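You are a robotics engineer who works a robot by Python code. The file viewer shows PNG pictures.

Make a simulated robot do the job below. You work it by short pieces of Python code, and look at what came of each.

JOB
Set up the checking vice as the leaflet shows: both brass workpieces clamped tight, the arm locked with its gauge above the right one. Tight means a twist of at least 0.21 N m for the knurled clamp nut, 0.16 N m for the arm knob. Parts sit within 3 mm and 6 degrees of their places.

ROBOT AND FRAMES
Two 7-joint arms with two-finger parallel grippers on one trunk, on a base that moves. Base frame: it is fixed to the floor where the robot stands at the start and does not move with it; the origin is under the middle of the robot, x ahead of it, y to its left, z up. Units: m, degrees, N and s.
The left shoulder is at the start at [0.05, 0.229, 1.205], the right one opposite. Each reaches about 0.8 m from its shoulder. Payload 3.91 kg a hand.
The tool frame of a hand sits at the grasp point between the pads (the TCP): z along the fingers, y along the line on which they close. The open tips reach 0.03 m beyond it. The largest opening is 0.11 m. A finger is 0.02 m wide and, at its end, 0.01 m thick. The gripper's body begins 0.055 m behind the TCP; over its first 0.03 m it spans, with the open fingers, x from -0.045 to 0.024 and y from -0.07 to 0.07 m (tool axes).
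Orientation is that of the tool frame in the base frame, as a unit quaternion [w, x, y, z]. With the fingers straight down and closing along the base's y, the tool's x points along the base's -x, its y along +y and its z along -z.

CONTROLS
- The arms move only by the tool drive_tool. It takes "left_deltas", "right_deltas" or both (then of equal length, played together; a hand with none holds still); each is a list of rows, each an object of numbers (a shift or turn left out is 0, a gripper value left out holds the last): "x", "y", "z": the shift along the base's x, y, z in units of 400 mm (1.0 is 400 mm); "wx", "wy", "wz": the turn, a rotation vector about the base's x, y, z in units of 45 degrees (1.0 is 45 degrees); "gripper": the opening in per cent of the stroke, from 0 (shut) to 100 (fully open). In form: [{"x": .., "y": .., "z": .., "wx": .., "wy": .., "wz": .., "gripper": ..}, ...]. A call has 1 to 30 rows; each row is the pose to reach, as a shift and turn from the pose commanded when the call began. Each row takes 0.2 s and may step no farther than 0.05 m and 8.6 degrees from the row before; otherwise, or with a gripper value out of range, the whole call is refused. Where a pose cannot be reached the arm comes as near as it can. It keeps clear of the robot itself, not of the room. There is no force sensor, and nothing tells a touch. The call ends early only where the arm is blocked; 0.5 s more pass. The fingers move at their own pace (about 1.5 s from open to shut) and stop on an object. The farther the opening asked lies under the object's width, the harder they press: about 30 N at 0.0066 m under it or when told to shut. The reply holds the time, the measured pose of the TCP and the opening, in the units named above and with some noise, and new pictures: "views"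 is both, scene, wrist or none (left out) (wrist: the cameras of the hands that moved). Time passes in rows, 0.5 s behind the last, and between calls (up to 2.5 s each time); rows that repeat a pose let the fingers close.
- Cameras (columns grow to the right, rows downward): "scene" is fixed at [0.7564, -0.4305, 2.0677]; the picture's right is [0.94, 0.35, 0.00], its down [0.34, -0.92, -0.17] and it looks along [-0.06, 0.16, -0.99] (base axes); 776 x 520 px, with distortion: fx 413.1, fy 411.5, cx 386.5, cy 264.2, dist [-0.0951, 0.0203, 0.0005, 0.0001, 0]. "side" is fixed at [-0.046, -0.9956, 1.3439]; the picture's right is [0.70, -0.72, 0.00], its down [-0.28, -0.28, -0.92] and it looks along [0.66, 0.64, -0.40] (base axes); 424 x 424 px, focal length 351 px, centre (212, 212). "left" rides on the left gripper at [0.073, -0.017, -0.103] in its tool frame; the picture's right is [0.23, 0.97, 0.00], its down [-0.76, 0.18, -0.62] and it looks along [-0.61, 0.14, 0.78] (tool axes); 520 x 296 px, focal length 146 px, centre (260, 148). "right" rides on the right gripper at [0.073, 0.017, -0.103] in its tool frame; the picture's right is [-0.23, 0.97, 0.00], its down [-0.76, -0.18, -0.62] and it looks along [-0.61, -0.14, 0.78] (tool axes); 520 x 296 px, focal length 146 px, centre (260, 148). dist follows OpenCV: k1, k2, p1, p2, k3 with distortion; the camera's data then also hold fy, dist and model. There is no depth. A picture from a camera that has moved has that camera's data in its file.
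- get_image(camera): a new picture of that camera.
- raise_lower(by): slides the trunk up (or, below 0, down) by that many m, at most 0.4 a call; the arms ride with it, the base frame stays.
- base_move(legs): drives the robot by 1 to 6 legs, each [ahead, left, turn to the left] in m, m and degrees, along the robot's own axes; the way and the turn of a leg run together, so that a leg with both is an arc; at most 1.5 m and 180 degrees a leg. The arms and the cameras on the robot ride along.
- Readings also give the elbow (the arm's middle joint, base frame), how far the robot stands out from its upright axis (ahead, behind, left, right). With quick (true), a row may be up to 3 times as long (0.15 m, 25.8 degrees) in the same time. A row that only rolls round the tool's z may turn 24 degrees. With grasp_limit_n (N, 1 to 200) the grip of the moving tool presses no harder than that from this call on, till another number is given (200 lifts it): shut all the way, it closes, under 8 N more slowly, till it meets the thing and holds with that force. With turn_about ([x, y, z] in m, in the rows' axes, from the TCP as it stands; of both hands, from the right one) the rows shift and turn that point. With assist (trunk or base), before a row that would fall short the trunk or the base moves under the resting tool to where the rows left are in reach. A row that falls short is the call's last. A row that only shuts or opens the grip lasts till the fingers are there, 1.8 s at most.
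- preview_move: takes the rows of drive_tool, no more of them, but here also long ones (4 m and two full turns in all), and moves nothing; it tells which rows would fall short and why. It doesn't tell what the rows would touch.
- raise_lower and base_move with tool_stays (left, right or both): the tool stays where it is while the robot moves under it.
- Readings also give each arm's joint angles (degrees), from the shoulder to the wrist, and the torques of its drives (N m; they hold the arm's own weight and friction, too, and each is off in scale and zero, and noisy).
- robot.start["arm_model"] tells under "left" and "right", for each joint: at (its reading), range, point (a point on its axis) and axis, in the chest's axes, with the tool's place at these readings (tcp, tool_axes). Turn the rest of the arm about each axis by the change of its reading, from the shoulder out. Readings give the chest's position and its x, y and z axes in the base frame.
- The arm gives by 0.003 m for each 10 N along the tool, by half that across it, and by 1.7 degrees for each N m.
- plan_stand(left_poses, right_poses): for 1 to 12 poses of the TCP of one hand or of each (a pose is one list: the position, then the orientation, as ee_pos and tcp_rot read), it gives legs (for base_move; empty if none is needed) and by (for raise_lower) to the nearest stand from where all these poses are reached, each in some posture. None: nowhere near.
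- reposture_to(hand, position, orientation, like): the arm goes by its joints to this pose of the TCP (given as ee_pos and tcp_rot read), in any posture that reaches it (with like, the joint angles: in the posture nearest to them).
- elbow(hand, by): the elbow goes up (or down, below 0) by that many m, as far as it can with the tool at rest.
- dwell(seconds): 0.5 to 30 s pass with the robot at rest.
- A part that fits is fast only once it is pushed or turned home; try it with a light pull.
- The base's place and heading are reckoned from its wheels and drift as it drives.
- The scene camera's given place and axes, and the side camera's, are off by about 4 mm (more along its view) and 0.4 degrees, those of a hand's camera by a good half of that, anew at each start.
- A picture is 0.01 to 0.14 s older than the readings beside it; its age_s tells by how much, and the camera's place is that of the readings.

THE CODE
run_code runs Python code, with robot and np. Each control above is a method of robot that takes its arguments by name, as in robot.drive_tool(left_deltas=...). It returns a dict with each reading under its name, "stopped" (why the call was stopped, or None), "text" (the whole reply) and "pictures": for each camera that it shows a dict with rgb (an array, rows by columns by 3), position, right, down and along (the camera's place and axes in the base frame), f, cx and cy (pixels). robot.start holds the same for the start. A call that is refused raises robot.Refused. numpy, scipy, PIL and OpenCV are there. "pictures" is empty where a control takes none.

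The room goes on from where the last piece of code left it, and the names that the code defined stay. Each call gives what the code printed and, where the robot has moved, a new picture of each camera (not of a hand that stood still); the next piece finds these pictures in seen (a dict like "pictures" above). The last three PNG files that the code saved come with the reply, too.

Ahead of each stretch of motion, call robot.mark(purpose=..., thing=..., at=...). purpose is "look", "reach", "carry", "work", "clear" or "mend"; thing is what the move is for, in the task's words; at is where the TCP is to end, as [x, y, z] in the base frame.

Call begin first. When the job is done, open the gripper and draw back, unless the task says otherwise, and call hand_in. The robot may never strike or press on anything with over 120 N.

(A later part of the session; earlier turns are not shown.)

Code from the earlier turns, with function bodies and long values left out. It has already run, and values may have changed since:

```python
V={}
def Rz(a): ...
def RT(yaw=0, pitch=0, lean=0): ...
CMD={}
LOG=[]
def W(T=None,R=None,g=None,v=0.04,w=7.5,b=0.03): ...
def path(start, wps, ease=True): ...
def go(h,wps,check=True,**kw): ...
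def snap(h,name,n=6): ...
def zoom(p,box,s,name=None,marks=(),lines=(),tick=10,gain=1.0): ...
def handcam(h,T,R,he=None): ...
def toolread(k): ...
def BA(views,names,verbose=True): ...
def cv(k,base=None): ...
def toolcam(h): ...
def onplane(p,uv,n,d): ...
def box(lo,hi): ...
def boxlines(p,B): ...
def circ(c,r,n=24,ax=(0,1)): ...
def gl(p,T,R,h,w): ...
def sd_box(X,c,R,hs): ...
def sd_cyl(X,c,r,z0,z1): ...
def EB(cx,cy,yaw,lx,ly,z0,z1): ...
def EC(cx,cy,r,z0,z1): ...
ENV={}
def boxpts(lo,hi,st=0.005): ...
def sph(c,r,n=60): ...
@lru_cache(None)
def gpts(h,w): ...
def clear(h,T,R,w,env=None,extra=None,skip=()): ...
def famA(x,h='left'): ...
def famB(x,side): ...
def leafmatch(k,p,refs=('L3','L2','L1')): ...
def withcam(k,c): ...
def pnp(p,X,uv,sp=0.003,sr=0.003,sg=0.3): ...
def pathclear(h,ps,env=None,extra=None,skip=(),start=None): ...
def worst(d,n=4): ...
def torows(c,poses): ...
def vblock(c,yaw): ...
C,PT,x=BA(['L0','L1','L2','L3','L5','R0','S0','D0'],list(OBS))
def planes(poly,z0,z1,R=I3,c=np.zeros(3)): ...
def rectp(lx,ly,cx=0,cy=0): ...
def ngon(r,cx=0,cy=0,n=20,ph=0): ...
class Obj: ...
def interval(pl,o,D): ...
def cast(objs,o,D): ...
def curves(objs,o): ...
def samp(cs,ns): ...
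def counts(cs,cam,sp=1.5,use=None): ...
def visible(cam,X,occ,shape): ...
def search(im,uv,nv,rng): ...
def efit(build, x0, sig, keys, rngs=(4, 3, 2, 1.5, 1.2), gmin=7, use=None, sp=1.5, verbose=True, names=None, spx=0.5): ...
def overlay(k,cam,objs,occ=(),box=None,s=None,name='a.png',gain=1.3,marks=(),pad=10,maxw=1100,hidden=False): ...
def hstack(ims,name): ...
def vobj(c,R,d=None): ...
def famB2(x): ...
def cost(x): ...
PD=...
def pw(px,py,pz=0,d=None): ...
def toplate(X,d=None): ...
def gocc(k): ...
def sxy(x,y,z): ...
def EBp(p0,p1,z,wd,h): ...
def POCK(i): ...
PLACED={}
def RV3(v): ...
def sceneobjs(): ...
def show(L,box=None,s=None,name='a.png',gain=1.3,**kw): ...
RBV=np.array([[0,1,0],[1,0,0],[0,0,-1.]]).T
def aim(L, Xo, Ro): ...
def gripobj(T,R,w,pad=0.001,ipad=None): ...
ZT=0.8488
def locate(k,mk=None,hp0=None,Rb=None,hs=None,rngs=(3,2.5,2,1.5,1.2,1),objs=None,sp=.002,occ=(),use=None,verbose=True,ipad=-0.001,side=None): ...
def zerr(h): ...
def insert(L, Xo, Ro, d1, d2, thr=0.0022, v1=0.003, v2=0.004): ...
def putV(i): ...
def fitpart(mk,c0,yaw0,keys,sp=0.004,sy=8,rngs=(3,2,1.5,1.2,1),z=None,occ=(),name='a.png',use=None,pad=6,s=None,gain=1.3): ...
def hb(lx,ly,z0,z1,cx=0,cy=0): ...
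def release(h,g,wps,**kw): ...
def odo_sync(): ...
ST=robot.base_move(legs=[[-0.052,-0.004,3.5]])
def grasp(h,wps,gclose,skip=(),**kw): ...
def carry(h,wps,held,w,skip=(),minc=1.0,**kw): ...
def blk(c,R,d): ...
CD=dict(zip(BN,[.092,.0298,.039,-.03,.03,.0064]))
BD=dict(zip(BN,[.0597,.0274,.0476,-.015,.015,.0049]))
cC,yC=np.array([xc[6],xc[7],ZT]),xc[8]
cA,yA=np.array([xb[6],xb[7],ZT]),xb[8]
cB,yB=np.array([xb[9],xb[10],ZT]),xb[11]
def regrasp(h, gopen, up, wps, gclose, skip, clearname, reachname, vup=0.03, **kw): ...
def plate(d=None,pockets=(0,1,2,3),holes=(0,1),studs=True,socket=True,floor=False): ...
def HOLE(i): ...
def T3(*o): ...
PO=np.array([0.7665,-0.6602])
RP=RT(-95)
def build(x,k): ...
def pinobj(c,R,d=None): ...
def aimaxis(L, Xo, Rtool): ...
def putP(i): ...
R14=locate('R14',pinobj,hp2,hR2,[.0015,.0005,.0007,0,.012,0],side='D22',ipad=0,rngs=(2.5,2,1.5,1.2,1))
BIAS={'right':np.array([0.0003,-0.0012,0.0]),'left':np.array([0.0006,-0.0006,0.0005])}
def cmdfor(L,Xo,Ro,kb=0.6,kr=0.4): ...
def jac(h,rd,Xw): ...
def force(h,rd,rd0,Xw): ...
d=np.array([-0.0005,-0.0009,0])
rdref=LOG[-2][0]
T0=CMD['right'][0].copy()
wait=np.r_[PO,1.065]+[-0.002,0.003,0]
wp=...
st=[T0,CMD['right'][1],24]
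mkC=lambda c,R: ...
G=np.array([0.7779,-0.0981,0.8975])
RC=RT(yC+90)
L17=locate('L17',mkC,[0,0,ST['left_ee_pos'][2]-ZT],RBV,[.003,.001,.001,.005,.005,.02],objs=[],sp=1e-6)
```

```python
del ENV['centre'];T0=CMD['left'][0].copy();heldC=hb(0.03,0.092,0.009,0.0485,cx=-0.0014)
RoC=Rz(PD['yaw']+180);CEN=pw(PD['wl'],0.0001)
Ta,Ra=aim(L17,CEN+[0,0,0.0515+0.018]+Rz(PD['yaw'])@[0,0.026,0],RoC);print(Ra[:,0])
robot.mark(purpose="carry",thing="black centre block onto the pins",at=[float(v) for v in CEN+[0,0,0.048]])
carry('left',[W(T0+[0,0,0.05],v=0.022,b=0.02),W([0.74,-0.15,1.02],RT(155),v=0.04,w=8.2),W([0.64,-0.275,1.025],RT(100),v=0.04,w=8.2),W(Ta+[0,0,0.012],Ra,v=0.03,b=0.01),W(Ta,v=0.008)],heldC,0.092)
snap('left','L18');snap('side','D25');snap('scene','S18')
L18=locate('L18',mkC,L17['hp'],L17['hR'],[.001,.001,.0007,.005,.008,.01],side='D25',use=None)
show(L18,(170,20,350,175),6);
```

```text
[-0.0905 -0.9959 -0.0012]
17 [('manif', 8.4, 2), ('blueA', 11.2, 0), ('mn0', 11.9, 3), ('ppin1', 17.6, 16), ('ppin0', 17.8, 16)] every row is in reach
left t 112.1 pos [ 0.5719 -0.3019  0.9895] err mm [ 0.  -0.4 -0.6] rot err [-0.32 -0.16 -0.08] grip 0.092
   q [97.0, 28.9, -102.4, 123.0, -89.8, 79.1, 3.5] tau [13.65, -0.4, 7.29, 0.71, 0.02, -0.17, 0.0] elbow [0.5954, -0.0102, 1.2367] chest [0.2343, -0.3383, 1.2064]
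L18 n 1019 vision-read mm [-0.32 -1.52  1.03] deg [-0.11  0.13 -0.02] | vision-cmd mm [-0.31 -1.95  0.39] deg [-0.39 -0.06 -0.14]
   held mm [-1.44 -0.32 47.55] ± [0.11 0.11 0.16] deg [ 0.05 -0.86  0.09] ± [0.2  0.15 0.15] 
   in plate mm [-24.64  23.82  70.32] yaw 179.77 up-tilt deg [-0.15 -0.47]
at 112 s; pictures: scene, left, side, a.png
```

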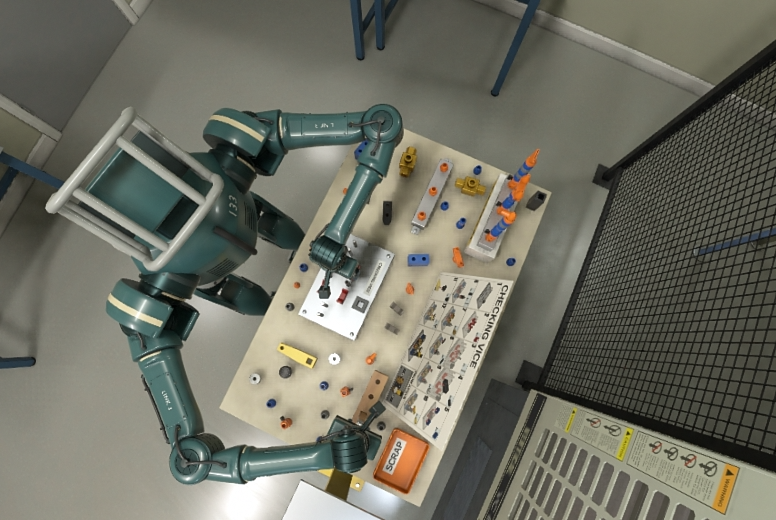

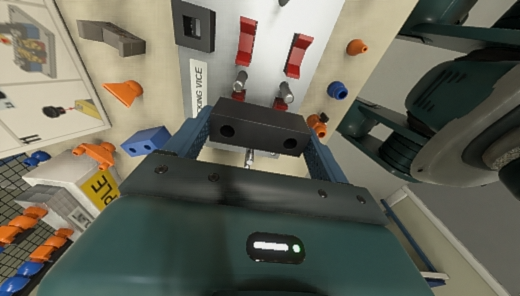

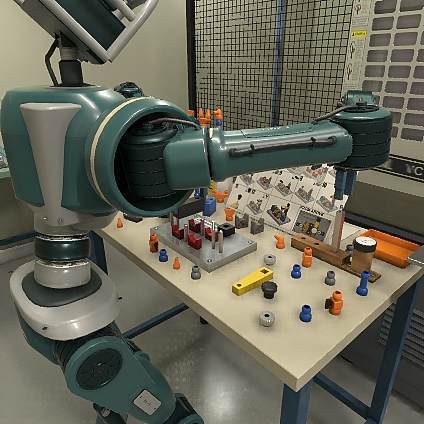

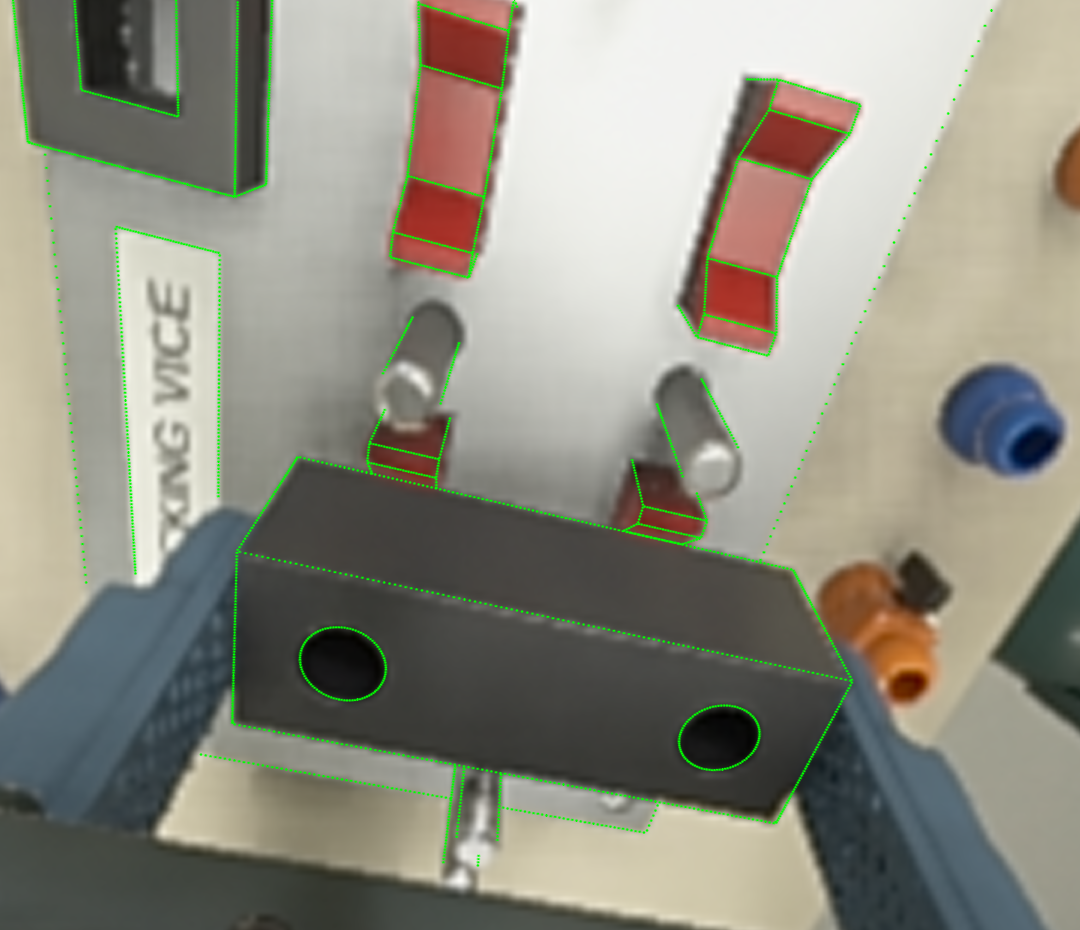

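```python
L18b=locate('L18',mkC,L17['hp'],L17['hR'],[.001,.001,.0007,.005,.008,.01])
def pins2(x):
    os_=[]
    for i in range(2):
        b=HOLE(i)+Rz(PD['yaw'])@[x[4+2*i],x[5+2*i],0];t=HOLE(i)+Rz(PD['yaw'])@[x[2*i],x[2*i+1],x[8+i]];z=(t-b)/np.linalg.norm(t-b);Ro=RV3(np.cross([0,0,1.],z))
        o=Obj(b,Ro);L_=np.linalg.norm(t-b);o.cyl(0,0,0.0059,0,L_-x[11],e='vt');o.cyl(0,0,x[10],0,L_,e='t');os_.append(o)
    return os_
hbk=mkC(L18b['T']+L18b['R']@L18b['hp'],L18b['R']@L18b['hR'])
def build(x,k): return (C[k] if k=='L18' else C['D0']),pins2(x),[gripobj(L18b['T'],L18b['R'],0.092),hbk]+[v for n,v in PLACED.items() if n[0]=='V']+[plate()]
xq=efit(build,[0]*8+[.051,.051,.0042,.002],[.0015]*4+[.0003]*4+[.0006,.0006,.0005,.0005],['L18','D25'],rngs=(2,1.5,1.2,1),sp=.7,gmin=5,names='tx0 ty0 tx1 ty1 bx0 by0 bx1 by1 h0 h1 rt c'.split())
hstack([overlay('L18',*build(xq,'L18'),box=(226,64,300,108),s=13,name=None),overlay('D25',*build(xq,'D25'),box=(174,212,212,248),s=16,name=None)],'a.png')
```

```text
L18 n 1014 vision-read mm [-0.42 -1.53  0.88] deg [-0.11  0.08 -0.02] | vision-cmd mm [-0.41 -1.95  0.24] deg [-0.38 -0.11 -0.14]
   held mm [-1.57 -0.31 47.82] ± [0.12 0.11 0.18] deg [ 0.05 -0.82  0.1 ] ± [0.2  0.16 0.15] 
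   in plate mm [-24.7   23.96  69.89] yaw 179.76 up-tilt deg [-0.2  -0.45]
fit {'L18': (211, 0.23), 'D25': (139, 0.26)}
  tx0 -0.00060425±0.00015, ty0 0.0013082±0.00018, tx1 0.00053415±0.00012, ty1 0.0010652±0.00016, bx0 -1.7968e-05±0.00024, by0 0.00021448±0.00025, bx1 3.3521e-05±0.0002, by1 -3.7118e-05±0.00028, h0 0.050286±0.00037, h1 0.051063±0.00039, rt 0.0038533±0.00011, c 0.0010359±0.0003
at 112 s; pictures: a.png
```

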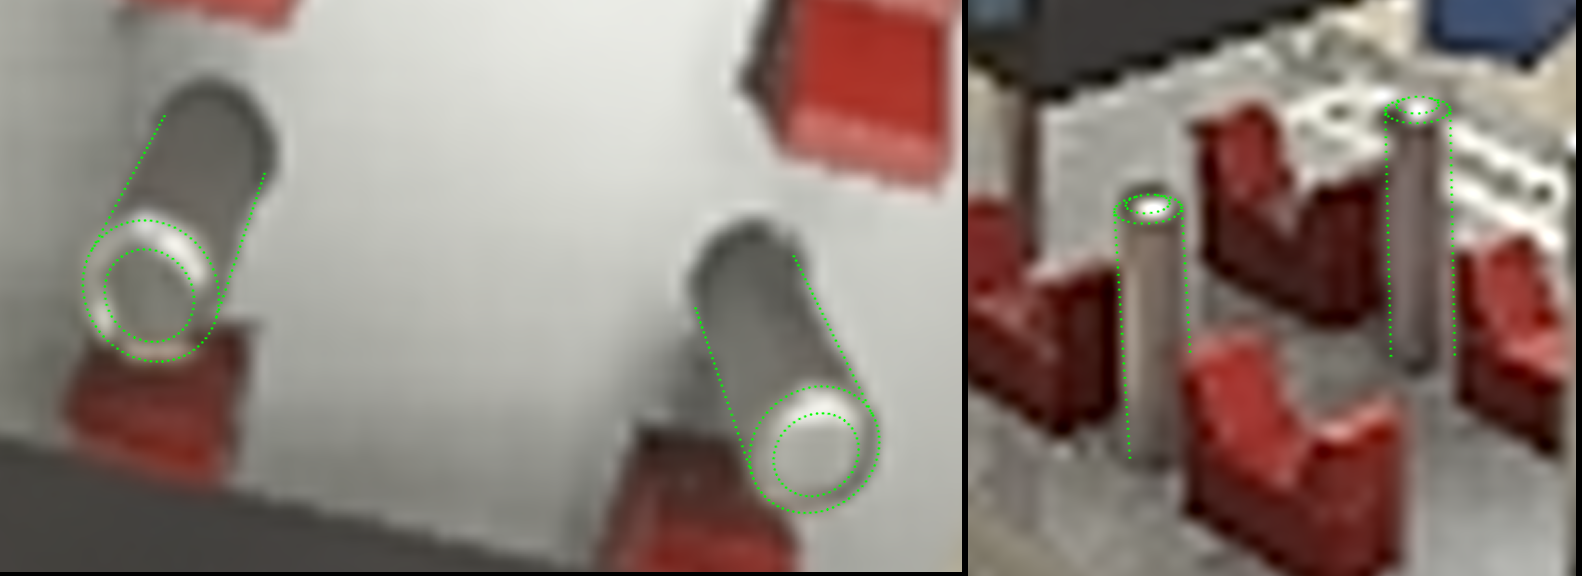

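```python
def build(x,k):
    ps_=pins2(x);vb=[v for n,v in PLACED.items() if n[0]=='V']+[plate()]
    if k[0]=='R': return C[k],ps_[:1],gocc(k)+vb
    return (C[k] if k=='L18' else C['D0']),ps_,[gripobj(L18b['T'],L18b['R'],0.092),hbk]+vb
xq=efit(build,[0]*8+[.053,.053,.0040,.0022],[.001]*4+[.0003]*4+[.002,.002,.0004,.0004],['L18','D25','R14','R16'],rngs=(2,1.5,1.2,1),sp=.7,gmin=5,names='tx0 ty0 tx1 ty1 bx0 by0 bx1 by1 h0 h1 rt c'.split())
hstack([overlay('L18',*build(xq,'L18'),box=(226,64,300,108),s=9,name=None),overlay('D25',*build(xq,'D25'),box=(174,212,212,248),s=12,name=None),overlay('R14',*build(xq,'R14'),name=None,s=10,pad=4)],'a.png')
```

```text
fit {'L18': (214, 0.24), 'D25': (133, 0.34), 'R14': (149, 0.15), 'R16': (170, 0.19)}
  tx0 0.00013284±8.6e-05, ty0 0.0005341±8.3e-05, tx1 0.00046235±0.00013, ty1 0.00085831±0.00021, bx0 5.7304e-05±0.00015, by0 0.00018597±0.00015, bx1 4.9974e-05±0.0002, by1 -1.6848e-05±0.00028, h0 0.053435±0.00015, h1 0.052206±0.00058, rt 0.0037949±7.5e-05, c 0.0019457±0.00016
at 112 s; pictures: a.png
```

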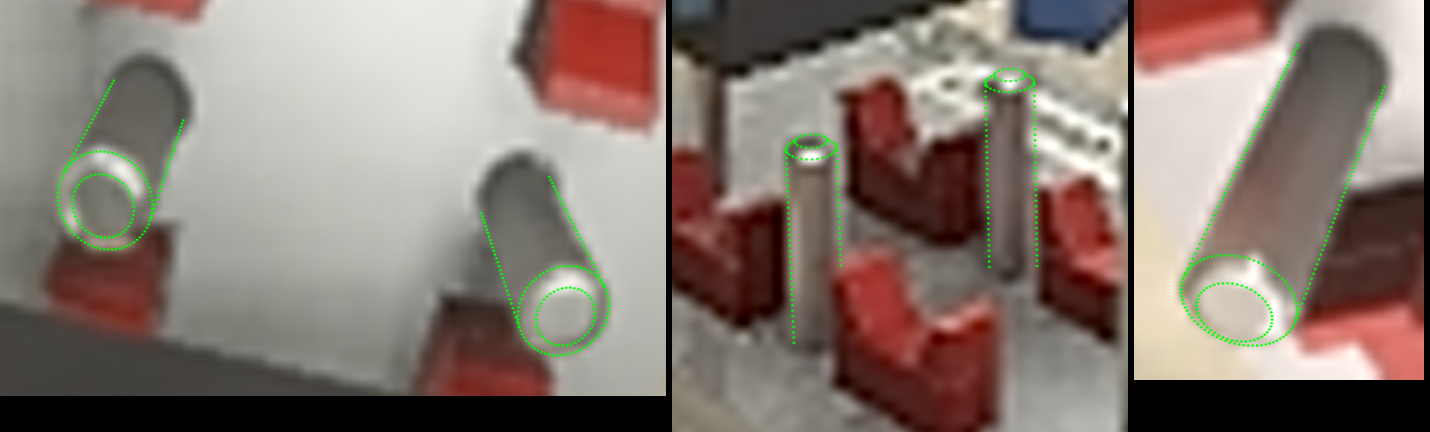

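```python
for i in range(2):
    o=Obj(HOLE(i)+[0,0.0002,0]);o.cyl(0,0,0.0059,0,0.0515,e='v');PLACED['pin%d'%i]=o
CEN=pw(PD['wl']+0.0002,0.0005)
Tc,Rc=cmdfor(L18b,CEN+[0,0,0.0565],RoC)
go('left',[W(Tc+[0,0.001,0.008],Rc,v=0.012,b=0.004),W(Tc,v=0.004)])
snap('left','L19');snap('side','D26')
L19=locate('L19',mkC,L18b['hp'],L18b['hR'],[.0005,.0005,.0005,.005,.005,.005]);print('target',toplate(CEN)*1e3)
```

```text
left t 113.4 pos [ 0.5703 -0.3258  0.9774] err mm [ 0.4 -0.7  0.7] rot err [-0.06 -0.07 -0.32] grip 0.092
   q [95.1, 24.4, -102.6, 119.9, -91.0, 77.9, 5.0] tau [13.49, -0.27, 7.66, 0.34, -0.13, -0.14, -0.06] elbow [0.6033, -0.0309, 1.2264] chest [0.2353, -0.3374, 1.205]
L19 n 909 vision-read mm [-0.28 -1.34 -0.05] deg [-0.05  0.14  0.11] | vision-cmd mm [ 0.07 -2.09  0.69] deg [-0.18  0.13 -0.29]
   held mm [-1.55 -0.37 47.8 ] ± [0.11 0.11 0.17] deg [ 0.06 -0.    0.06] ± [0.19 0.14 0.13] 
   in plate mm [-24.35  -0.22  56.87] yaw 179.71 up-tilt deg [0.12 0.04]
target [-24.4   0.5   0. ]
at 113 s; pictures: scene, left, side
```

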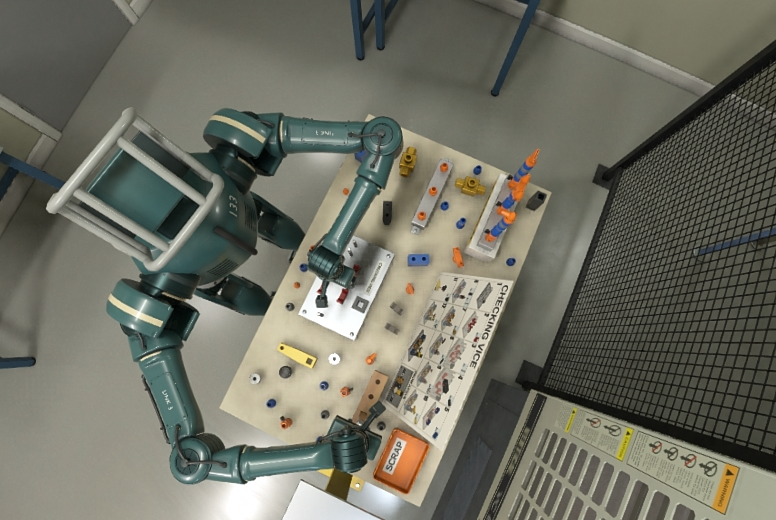

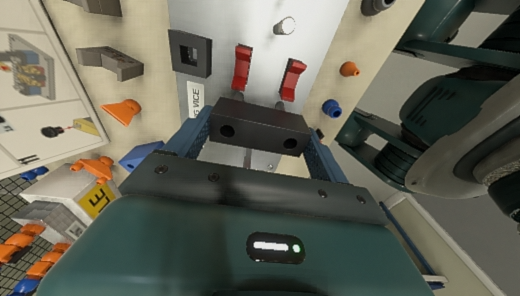

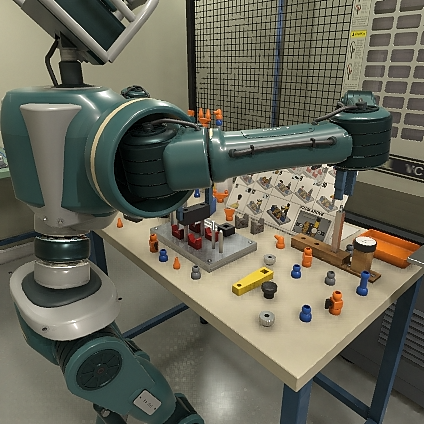

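```python
NS=[100]
def look(h,L=None,mk=None,hs=(.0005,.0005,.0007,.005,.008,.008),side=False,**kw):
    NS[0]+=1;k=h[0].upper()+str(NS[0]);snap(h,k,4);sk=None
    if side: sk='D%d'%NS[0];snap('side',sk,4)
    return locate(k,mk,L['hp'],L['hR'],hs,side=sk,**kw) if mk else locate(k,**kw)
def heldpos(L): return L['T']+L['R']@L['hp']
def insert2(L,mk,Xo,Ro,d1,d2,thr=0.002,v1=0.003,v2=0.008,kb=0.8,vend=0.003,**kw):
    h=L['h'];rd0=ST;Tc,Rc=cmdfor(L,Xo,Ro,kb=kb)
    top=np.array([Tc[0],Tc[1],min(CMD[h][0][2],Tc[2]+0.002)])
    go(h,[W(top,Rc,v=0.003,w=2,b=0),W(Tc-[0,0,d1],v=v1)],check=False)
    L1=look(h,L,mk,**kw);sh=heldpos(L1)[2]-(Xo[2]-d1);print('short by %.1f mm'%(sh*1e3),'force',force(h,ST,rd0,Xo)[0].round(1))
    if sh>thr or ST['stopped']: print('NOT ENTERED');return L1,False
    if d2 is None: return L1,True
    wp=[W(Tc-[0,0,d2-0.006],v=v2,b=0.001)] if d2-d1>0.012 else []
    go(h,wp+[W(Tc-[0,0,d2],v=vend)],check=False)
    L2=look(h,L1,mk,**kw);print('short by %.1f mm'%((heldpos(L2)[2]-(Xo[2]-d2))*1e3),'force',force(h,ST,rd0,Xo-[0,0,d2])[0].round(1))
    return L2,True
robot.mark(purpose="work",thing="slide the centre block down the pins",at=[float(v) for v in CEN+[0,0,0.048]])
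L20,ok=insert2(L19,mkC,pw(PD['wl']+0.0001,0.0003,0.0535),RoC,0.007,0.0555,kb=0.9)
show(L20,(170,40,350,175),6);
```

```text
left t 114.7 pos [ 0.5687 -0.3252  0.9668] err mm [-1.  -0.5  0.5] rot err [ 0.03  0.13 -0.43] grip 0.092
   q [94.0, 24.2, -103.6, 119.8, -92.7, 77.1, 5.4] tau [13.22, -1.39, 7.55, 0.8, -0.14, -0.2, 0.03] elbow [0.6044, -0.0305, 1.221] chest [0.2353, -0.3373, 1.205]
L101 n 955 vision-read mm [ 0.66 -1.6  -0.33] deg [-0.03  0.07  0.14] | vision-cmd mm [-0.32 -2.11  0.16] deg [-0.06  0.19 -0.37]
   held mm [-1.51 -0.4  47.7 ] ± [0.11 0.11 0.18] deg [0.07 0.02 0.05] ± [0.2  0.15 0.15] 
   in plate mm [-25.01   0.06  46.09] yaw 179.70 up-tilt deg [0.06 0.02]
short by -0.4 mm force [0.2 0.4 0.8]
left t 116.9 pos [ 0.5694 -0.3249  0.9205] err mm [-0.3 -0.2  2.7] rot err [ 0.18 -0.04 -0.35] grip 0.092
   q [89.6, 22.9, -108.4, 117.5, -99.2, 73.2, 6.1] tau [10.82, -1.15, 5.52, 0.51, -0.07, -0.09, -0.09] elbow [0.6074, -0.0375, 1.1966] chest [0.2347, -0.338, 1.206]
L102 n 1081 vision-read mm [ 0.03 -2.34  0.54] deg [-0.13  0.08  0.05] | vision-cmd mm [-0.26 -2.54  3.24] deg [-0.03 -0.06 -0.32]
   held mm [-1.75 -0.28 47.84] ± [0.14 0.12 0.21] deg [ 0.03 -0.28  0.04] ± [0.22 0.16 0.17] 
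   in plate mm [-24.82  -0.09   0.52] yaw 179.71 up-tilt deg [-0.21 -0.31]
short by 2.5 mm force [ 0.4 -0.   7.8]
at 117 s; pictures: scene, left, side, a.png
```

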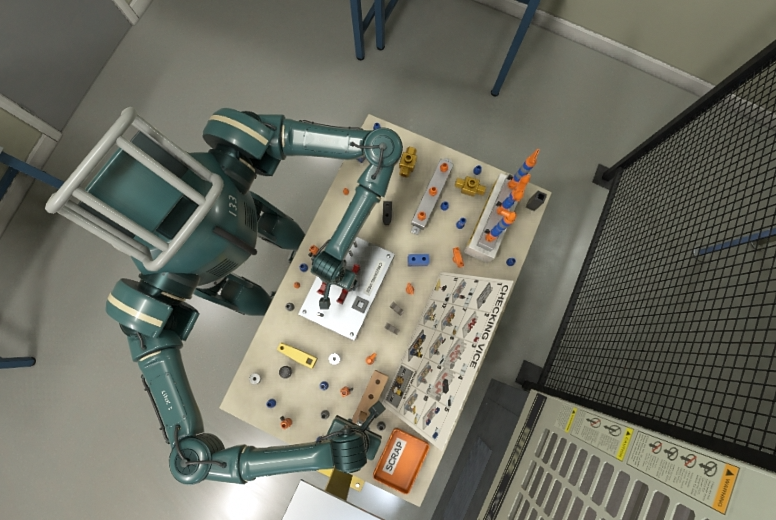

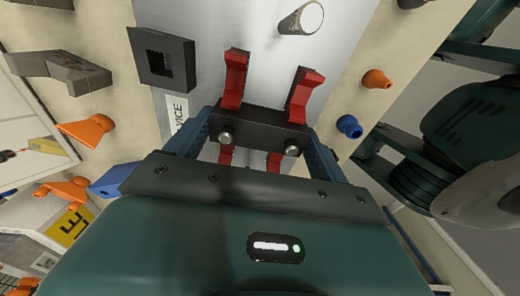

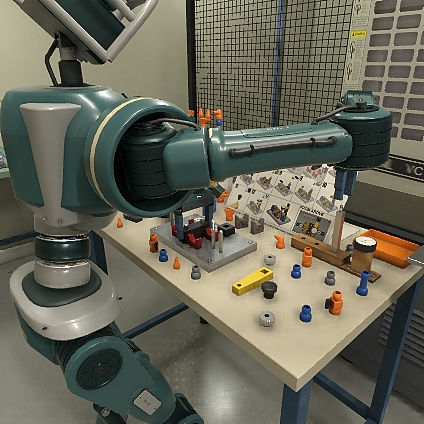

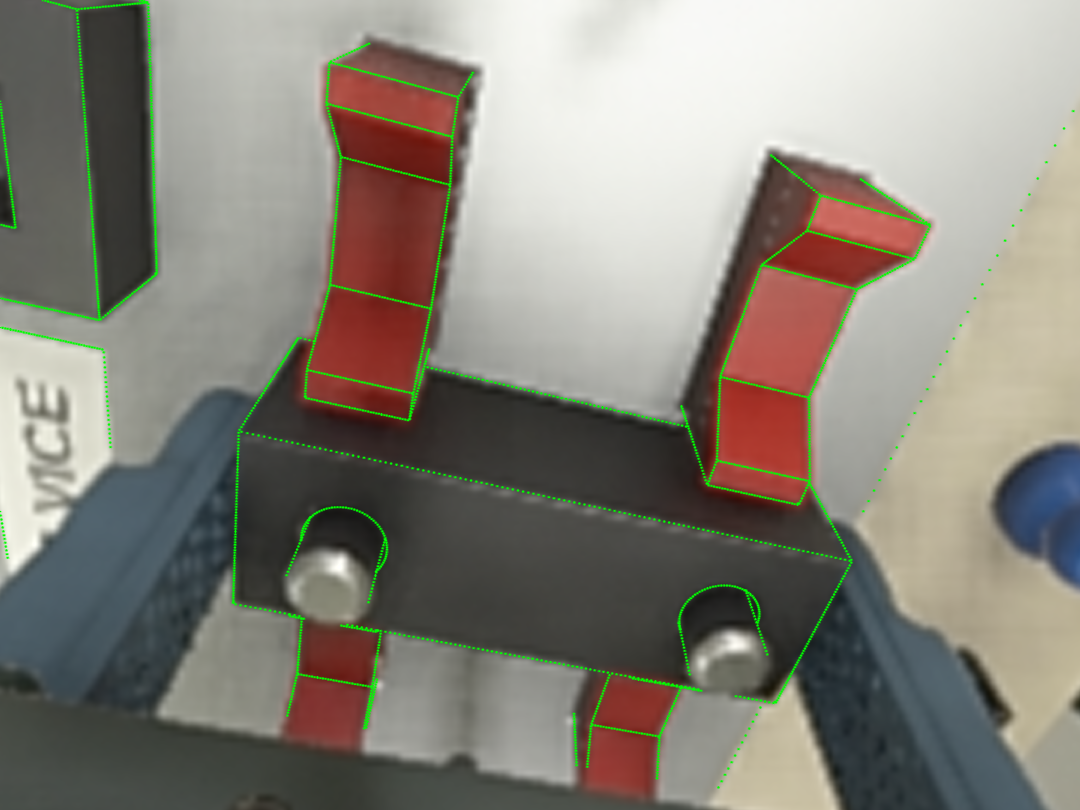

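```python
PLACED['centre']=mkC(pw(PD['wl'],0),PD['yaw']);ENV['pcentre']=EB(*pw(PD['wl'],0)[:2],PD['yaw'],0.092,0.03,PD['z'],PD['z']+0.039)
def studs(x):
    o=Obj([PD['x'],PD['y'],PD['z']],PD['yaw'])
    for j,(b,hh,rt,cc,r_) in enumerate(((1,x[0],x[2],x[4],x[6]),(1,x[1],x[3],x[5],x[7]),(-1,x[0],x[2],x[4],x[6]),(-1,x[1],x[3],x[5],x[7]))):
        cx,cy=x[8+2*j],x[9+2*j];o.cyl(cx,cy,r_,0,hh-cc,e='vbt');o.cyl(cx,cy,rt,0,hh,e='t')
    return o
ks=['L8','L12','L14','L15','R4','R5','R14','L19',L20['k']]
def build(x,k): return C[k],[studs(x)],gocc(k)+[plate(studs=False)]
w_=PD['wl'];xs_=efit(build,[.084,.066,.0032,.003,.002,.002,.0045,.0045,w_,.083,w_,.113,w_,-.083,w_,-.113],[.002,.002,.0005,.0005,.0007,.0007,.0003,.0003]+[.0005]*8,ks,rngs=(3,2,1.5,1.2,1),sp=1,gmin=6,names='h1 h2 rt1 rt2 c1 c2 r1 r2 Lix Liy Lox Loy Rix Riy Rox Roy'.split())
hstack([overlay('R5',*build(xs_,'R5'),box=(290,55,415,145),s=6,name=None),overlay('L15',*build(xs_,'L15'),box=(120,60,235,145),s=6,name=None)],'a.png')
hstack([zoom(V['R5'],(290,55,415,145),6),zoom(V['L15'],(120,60,235,145),6)],'b.png')
```

```text
fit {'L8': (368, 0.15), 'L12': (322, 0.26), 'L14': (649, 0.19), 'L15': (793, 0.18), 'R4': (688, 0.16), 'R5': (913, 0.14), 'R14': (198, 0.24), 'L19': (151, 0.23), 'L102': (207, 0.31)}
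  h1 0.082652±3.1e-05, h2 0.064778±5.5e-05, rt1 0.0039321±1.5e-05, rt2 0.0030033±3.2e-05, c1 0.0017783±4.6e-05, c2 0.0020643±5.7e-05, r1 0.0047451±8.9e-06, r2 0.004704±1.4e-05, Lix -0.024616±1.7e-05, Liy 0.083176±2e-05, Lox -0.024856±3e-05, Loy 0.11338±4.5e-05, Rix -0.024645±1.7e-05, Riy -0.082807±1.7e-05, Rox -0.024967±3.2e-05, Roy -0.11344±4.8e-05
at 117 s; pictures: a.png, b.png
```

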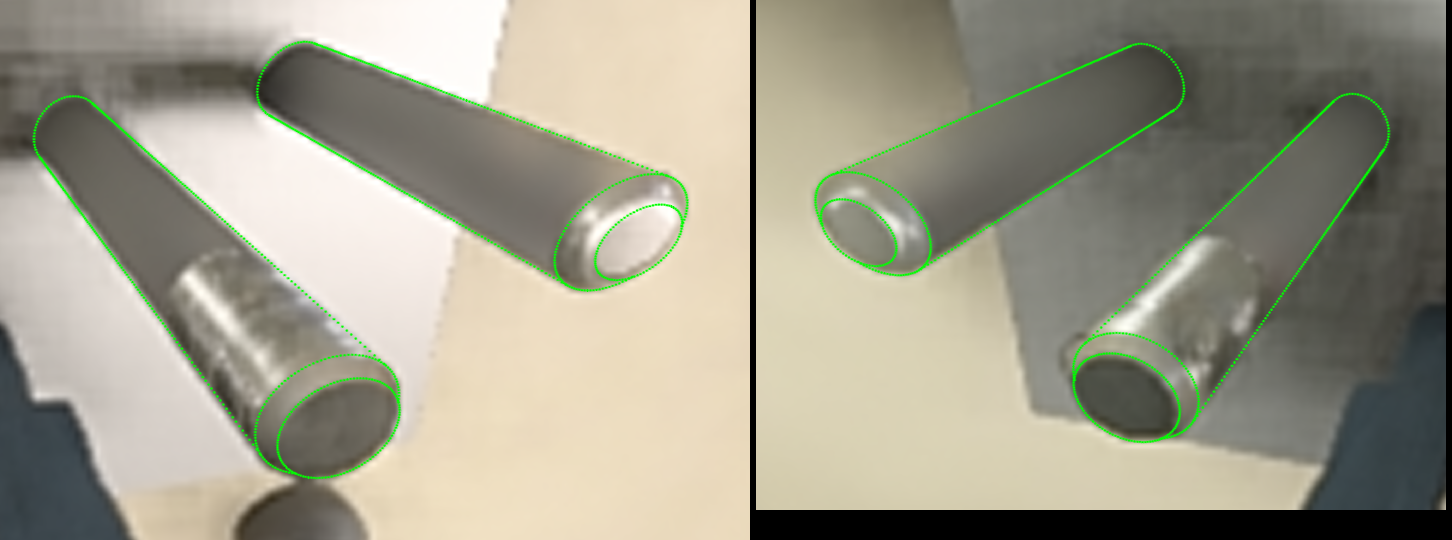

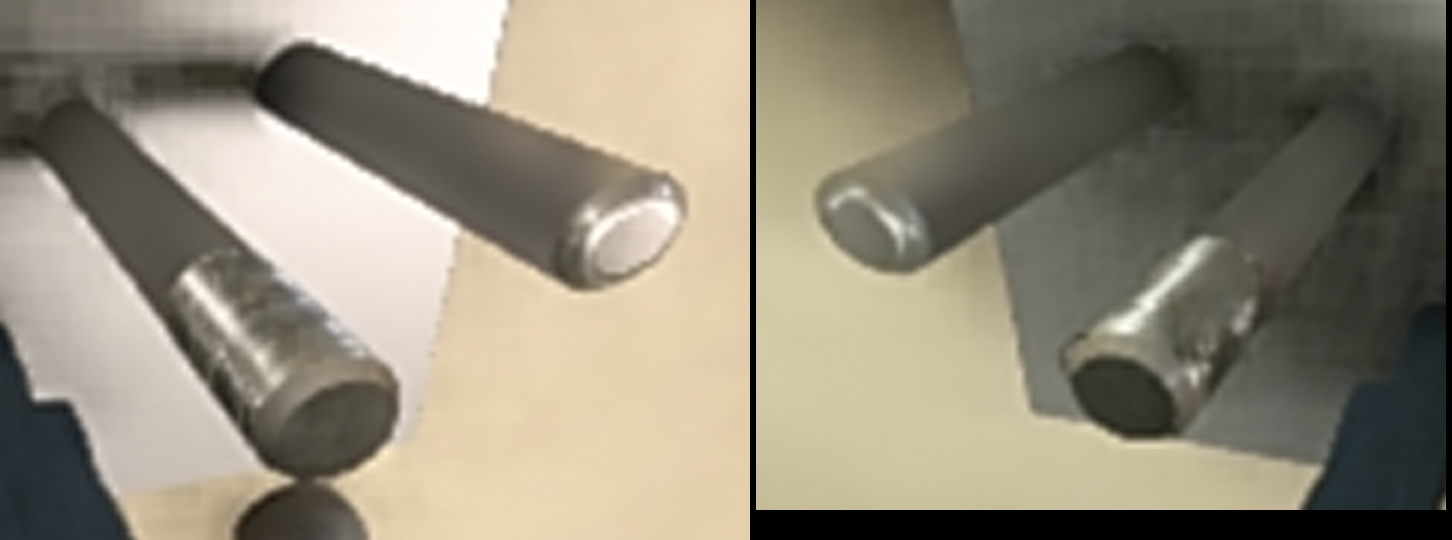

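```python
PD.update(sr=0.00473,s1=0.083,s2=0.1132,h1=0.0827,h2=0.0649)
_plate0=plate
def plate(d=None,pockets=(0,1,2,3),holes=(0,1),studs=True,socket=True,floor=False):
    d=d or PD;o=_plate0(d,pockets,holes,False,socket,floor)
    if studs:
        for b in(-1,1):
            for s_,h_,rt in((d['s1'],d['h1'],.0039),(d['s2'],d['h2'],.003)):
                o.cyl(d['wl'],b*s_,d['sr'],0,h_-0.0019,e='bv',tag='S');o.cyl(d['wl'],b*s_,rt,0,h_,e='t',tag='S')
    return o
BIAS['left']=np.array([0.0002,-0.0013,0.0004])
mkB=lambda c,R:blk(c,R,BD)
G=cA+[0,0,0.0476+0.0085]-np.array([0.0008,-0.0002,0]);RA=RT(yA+90)
r=regrasp('left',94,0.085,[W([0.68,-0.24,1.005],RA,g=72,v=0.045),W(G+[-0.004,-0.002,0.055],g=68,v=0.035,b=0.015),W(G+[0,0,0.012],v=0.016,b=0.003),W(G,v=0.006)],42,('pcentre','plate','blueA'),"black centre block","blue block (near the leaflet)")
snap('left','L21');L21=locate('L21',mkB,[0,0,ST['left_ee_pos'][2]-ZT],RBV,[.003,.001,.001,.005,.005,.02],objs=[],sp=1e-6)
show(L21,(200,75,330,175),7);
```

```text
16 [('socket', 13.7, 0), ('V1', 13.8, 0), ('V0', 14.8, 0), ('ppin1', 15.0, 0), ('V3', 15.1, 0)] every row is in reach
left t 122.2 pos [ 0.7655 -0.1897  0.9044] err mm [-1.9  1.6 -0.5] rot err [ 0.    0.   -0.05] grip 0.0597
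   q [87.4, 35.9, -106.3, 84.1, -90.4, 71.9, -15.6] tau [13.87, -1.19, 5.89, 0.48, -0.03, -0.06, -0.05] elbow [0.5795, 0.0295, 1.1878] chest [0.2352, -0.337, 1.2054]
L21 n 221 vision-read mm [ 0. -0. -0.] deg [-0. -0. -0.] | vision-cmd mm [-1.94  1.58 -0.5 ] deg [-0.05 -0.1  -0.15]
   held mm [-0.39 -0.32 56.3 ] ± [0.15 0.16 0.28] deg [-0.04  0.25 -0.21] ± [0.21 0.17 0.23] 
   in plate mm [158.46 153.38 -24.56] yaw -154.34 up-tilt deg [-0.18  0.29]
at 122 s; pictures: scene, left, side, a.png
```

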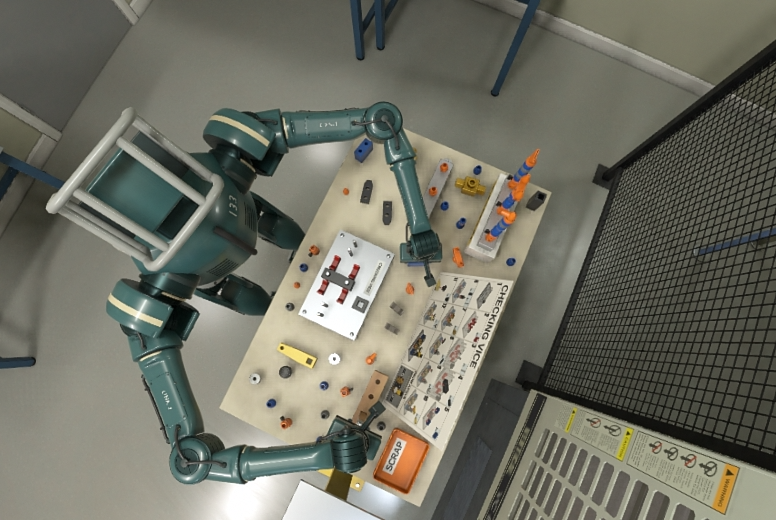

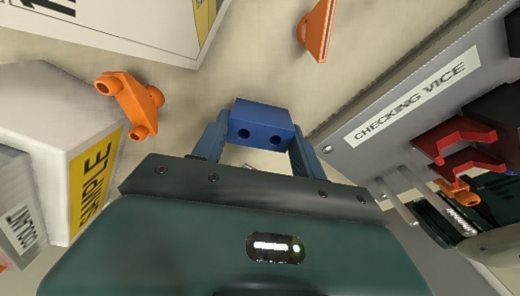

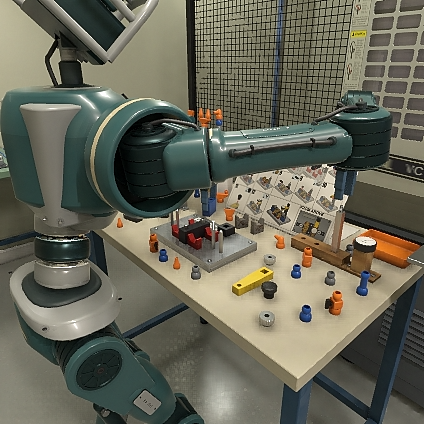

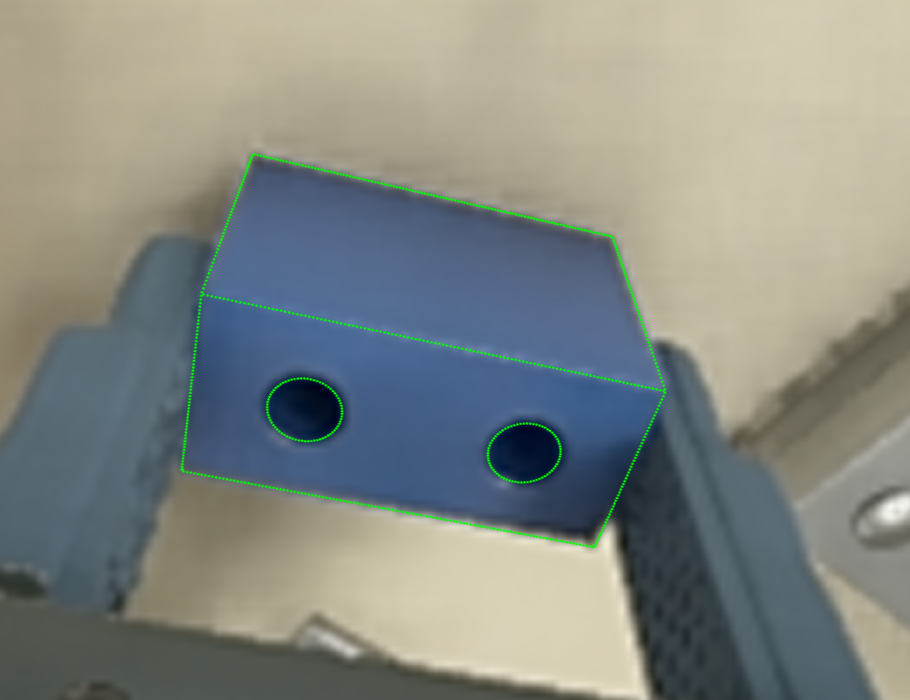

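```python
BD.update(r=0.0053,L=0.06)
del ENV['blueA'];T0=CMD['left'][0].copy();heldB=hb(0.0275,0.06,0.009,0.0563)
RoB=Rz(PD['yaw']-90);SB={b:pw(PD['wl']-0.0001,b*0.0981) for b in(-1,1)}
L21['hR']=RBV.copy()
Ta,Ra=aim(L21,SB[-1]+[0,0,PD['h1']+0.005],RoB);Ta=Ta-BIAS['left']
robot.mark(purpose="carry",thing="blue block onto the right studs",at=[float(v) for v in SB[-1]+[0,0,0.056]])
carry('left',[W(T0+[0,0,0.055],v=0.022,b=0.025),W([0.70,-0.28,1.03],RT(140),v=0.045),W(Ta+[0.012,0.012,0.03],Ra,v=0.04,b=0.015),W(Ta+[0,0,0.01],v=0.015,b=0.003),W(Ta,v=0.005)],heldB,0.06)
L22=look('left',L21,mkB,hs=(.001,.0007,.0007,.005,.008,.008),side=True);print('target',toplate(SB[-1])*1e3)
show(L22,(170,20,370,175),5.5);
```

```text
16 [('studR0', 3.2, 15), ('studR1', 21.2, 15), ('plate', 31.2, 0), ('fan', 42.9, 3), ('leaflet', 43.5, 0)] every row is in reach
left t 125.8 pos [ 0.5618 -0.4221  1.015 ] err mm [ 0.4  0.7 -1.3] rot err [-0.12 -0.22 -0.02] grip 0.0597
   q [102.1, 5.6, -101.0, 106.0, -81.1, 77.4, 98.5] tau [12.07, -0.36, 6.24, -0.67, -0.11, -0.07, -0.06] elbow [0.6091, -0.1305, 1.2674] chest [0.2335, -0.3366, 1.2055]
L103 n 1255 vision-read mm [ 0.33 -0.77  1.46] deg [-0.24  0.    0.05] | vision-cmd mm [ 0.69 -0.09  0.19] deg [-0.38 -0.16 -0.07]
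   held mm [-0.49 -0.43 56.37] ± [0.13 0.15 0.17] deg [ 0.18 -0.14  0.  ] ± [0.2  0.14 0.18] 
   in plate mm [-24.22 -97.1   87.42] yaw -90.08 up-tilt deg [-0.05  0.19]
target [-24.7 -98.1   0. ]
at 126 s; pictures: scene, left, side, a.png
```

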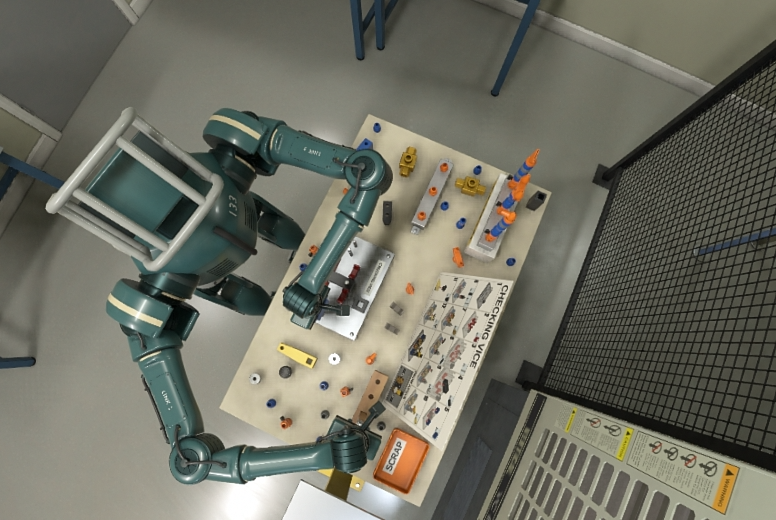

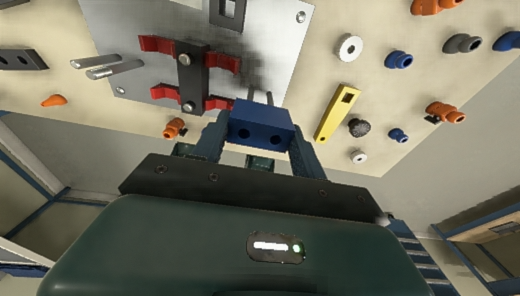

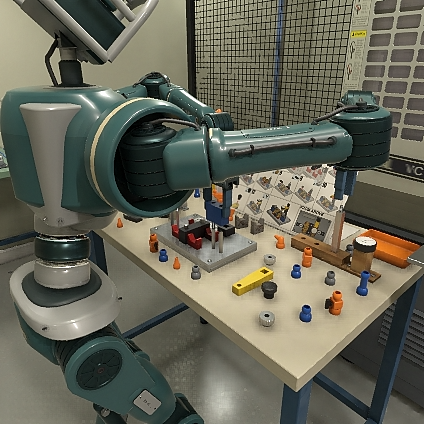

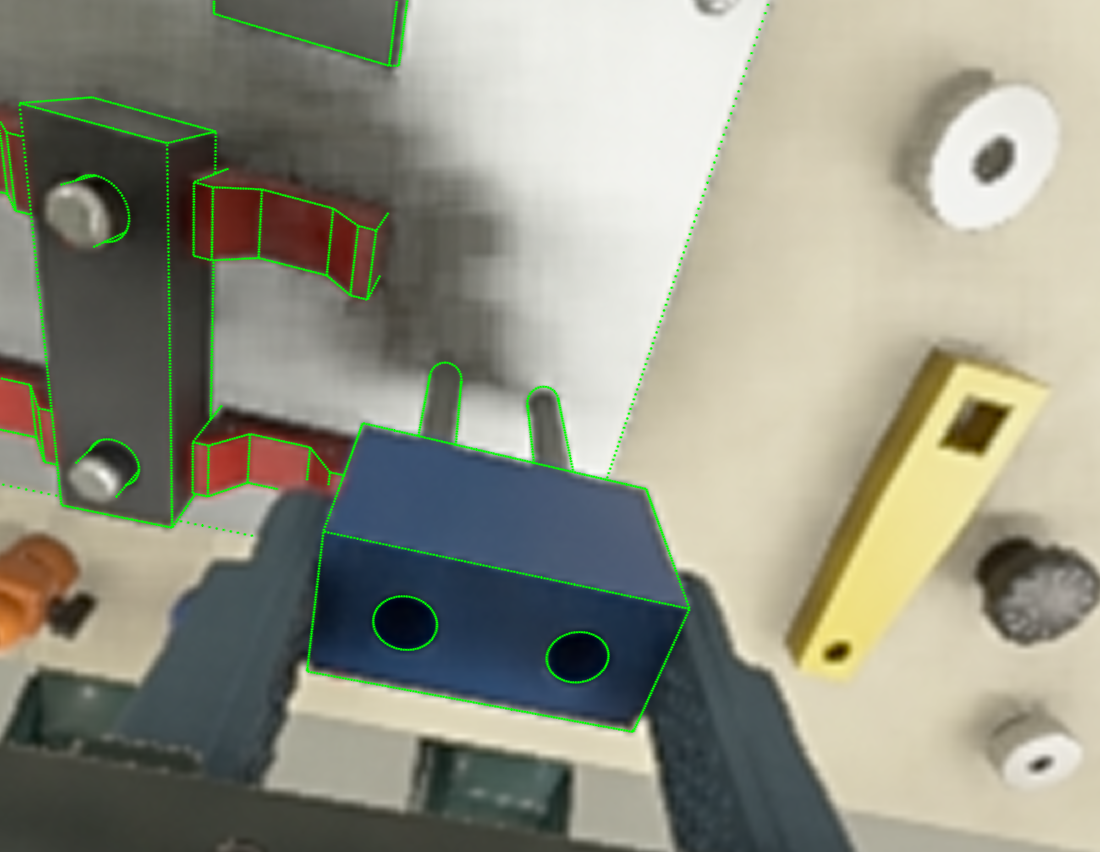

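```python
def insert3(L,mk,Xo,Ro,ds,thr=0.002,kb=0.8,v=0.009,vs=0.003,slow=0.007,**kw):
    # Xo = place at first touch; ds = depths at which to check; the last is the seat (with press)
    h=L['h'];rd0=ST;Tc,Rc=cmdfor(L,Xo,Ro,kb=kb);last=-0.002
    for i,d in enumerate(ds):
        wp=[W([Tc[0],Tc[1],min(CMD[h][0][2],Tc[2]+0.002)],Rc,v=0.003,w=2,b=0)] if i==0 else []
        if d-last>slow+0.005: wp+=[W(Tc-[0,0,d-slow],v=v,b=0.001)]
        go(h,wp+[W(Tc-[0,0,d],v=vs)],check=False);last=d
        L=look(h,L,mk,**kw);sh=heldpos(L)[2]-(Xo[2]-d);print('   >> short by %.1f mm'%(sh*1e3),'force',force(h,ST,rd0,Xo-[0,0,d])[0].round(1))
        if ST['stopped'] or (sh>thr and i<len(ds)-1): print('NOT ENTERED');return L,False
    return L,True
robot.mark(purpose="work",thing="slide the blue block down the right studs",at=[float(v) for v in SB[-1]+[0,0,0.056]])
L23,ok=insert3(L22,mkB,SB[-1]+[0,0,PD['h1']],RoB,[0.0055,0.024,PD['h1']+0.002])
```

```text
left t 127.2 pos [ 0.5603 -0.4229  1.0062] err mm [-0.7  0.8  0.2] rot err [ 0.14 -0.17 -0.05] grip 0.0597
   q [101.3, 4.9, -101.9, 105.4, -81.9, 76.9, 98.6] tau [11.86, -0.58, 7.13, -1.18, -0.34, -0.52, -0.08] elbow [0.6107, -0.1322, 1.2647] chest [0.2335, -0.3363, 1.2055]
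L104 n 1291 vision-read mm [ 1.7  -1.66  1.41] deg [-0.21  0.07  0.08] | vision-cmd mm [ 1.   -0.87  1.61] deg [-0.02 -0.11 -0.08]
   held mm [-0.57 -0.42 56.5 ] ± [0.15 0.16 0.25] deg [ 0.01  0.01 -0.07] ± [0.2  0.15 0.19] 
   in plate mm [-24.29 -98.48  78.45] yaw -89.99 up-tilt deg [-0.04 -0.15]
   >> short by 1.2 mm force [-0.5  2.  -0.3]
left t 128.6 pos [ 0.5607 -0.4224  0.9874] err mm [-0.3  1.3 -0.1] rot err [ 0.03 -0.17 -0.16] grip 0.0597
   q [99.4, 4.5, -103.7, 105.2, -84.1, 75.3, 99.0] tau [12.44, -0.93, 6.79, -0.94, -0.48, -0.59, 0.04] elbow [0.6119, -0.1375, 1.2499] chest [0.2335, -0.3362, 1.2055]
L105 n 1332 vision-read mm [ 1.52 -2.21  1.27] deg [-0.21  0.09  0.13] | vision-cmd mm [ 1.22 -0.93  1.17] deg [-0.12 -0.01 -0.08]
   held mm [-0.53 -0.37 56.54] ± [0.15 0.15 0.25] deg [-0.04  0.07  0.05] ± [0.2  0.16 0.19] 
   in plate mm [-24.12 -98.68  59.47] yaw -90.04 up-tilt deg [-0.02  0.  ]
   >> short by 0.8 mm force [-0.9  2.4  0.5]
left t 130.8 pos [ 0.5613 -0.423   0.9287] err mm [0.3 0.7 1.9] rot err [ 0.03 -0.17 -0.05] grip 0.0597
   q [93.6, 2.9, -109.4, 103.0, -90.8, 70.7, 99.8] tau [9.59, -2.11, 5.25, -0.72, -0.92, -1.4, -0.07] elbow [0.6151, -0.146, 1.22] chest [0.2344, -0.3358, 1.205]
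L106 n 1505 vision-read mm [ 1.03 -2.07  1.13] deg [-0.15  0.05  0.13] | vision-cmd mm [ 1.33 -1.38  3.03] deg [-0.05 -0.07  0.02]
   held mm [-0.43 -0.53 56.65] ± [0.18 0.17 0.29] deg [ 0.02  0.2  -0.04] ± [0.23 0.18 0.22] 
   in plate mm [-23.82 -98.89   0.52] yaw -89.89 up-tilt deg [-0.27 -0.1 ]
   >> short by 2.5 mm force [-1.6  6.1 10.7]
at 131 s; pictures: scene, left, side
```

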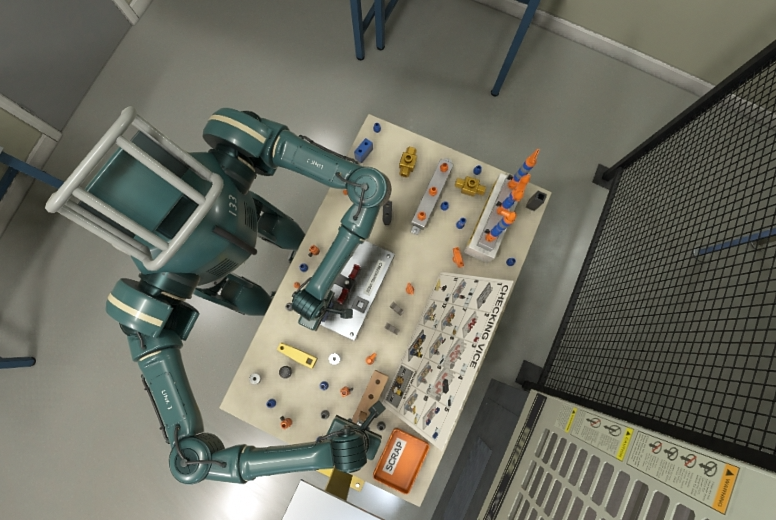

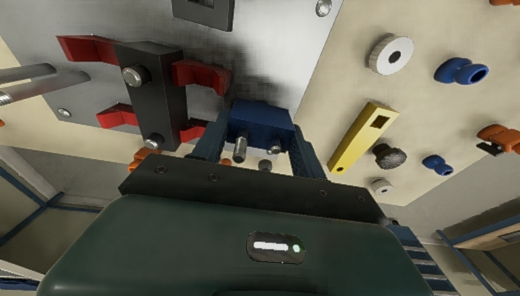

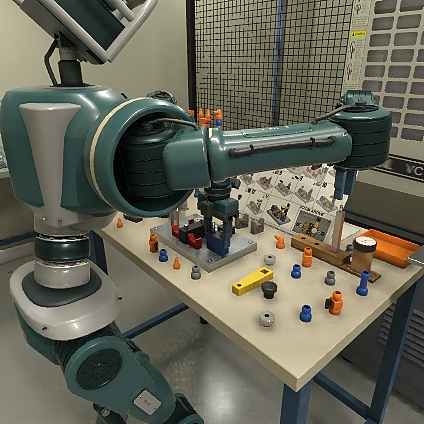

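```python
def putB(b):
    PLACED['blue%d'%b]=mkB(SB[b],PD['yaw']+90);ENV['pblue%d'%b]=EB(*SB[b][:2],PD['yaw']+90,0.06,0.0275,PD['z'],PD['z']+0.0476)
putB(-1)
G=cB+[0,0,0.0476+0.0085]-np.array([0.0003,-0.0008,0]);RB_=RT(yB+90)
r=regrasp('left',68,0.085,[W([0.58,-0.25,1.025],v=0.047),W([0.565,-0.05,1.01],RB_,v=0.047),W(G+[0.006,-0.01,0.06],v=0.04,b=0.02),W(G+[0,0,0.012],v=0.016,b=0.003),W(G,v=0.006)],42,('pblue-1','plate','blueB'),"blue block on the right studs","blue block (front left)")
snap('left','L24');L24=locate('L24',mkB,[0,0,ST['left_ee_pos'][2]-ZT],RBV,[.003,.001,.001,.005,.005,.02],objs=[],sp=1e-6)
show(L24,(200,75,330,175),6);
```

```text
22 [('V2', 12.6, 0), ('V3', 13.4, 0), ('studR1', 17.9, 0), ('studR0', 17.9, 0), ('studL0', 33.8, 9)] every row is in reach
left t 137.1 pos [0.4935 0.0818 0.9037] err mm [-1.1  0.3 -1.2] rot err [ 0.11 -0.02 -0.2 ] grip 0.0594
   q [102.5, 115.1, -123.8, 130.2, -109.0, 76.7, 7.5] tau [0.92, -2.85, 4.52, 2.62, -0.03, -0.14, -0.01] elbow [0.2216, 0.1831, 1.1687] chest [0.235, -0.3369, 1.206]
L24 n 222 vision-read mm [0. 0. 0.] deg [0. 0. 0.] | vision-cmd mm [-1.12  0.29 -1.2 ] deg [ 0.09  0.01 -0.24]
   held mm [ 0.79 -0.33 55.77] ± [0.15 0.17 0.26] deg [ 0.01  0.06 -0.05] ± [0.21 0.15 0.21] 
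   in plate mm [-135.68  399.8   -24.73] yaw -101.76 up-tilt deg [-0.04 -0.09]
at 137 s; pictures: scene, left, side, a.png
```

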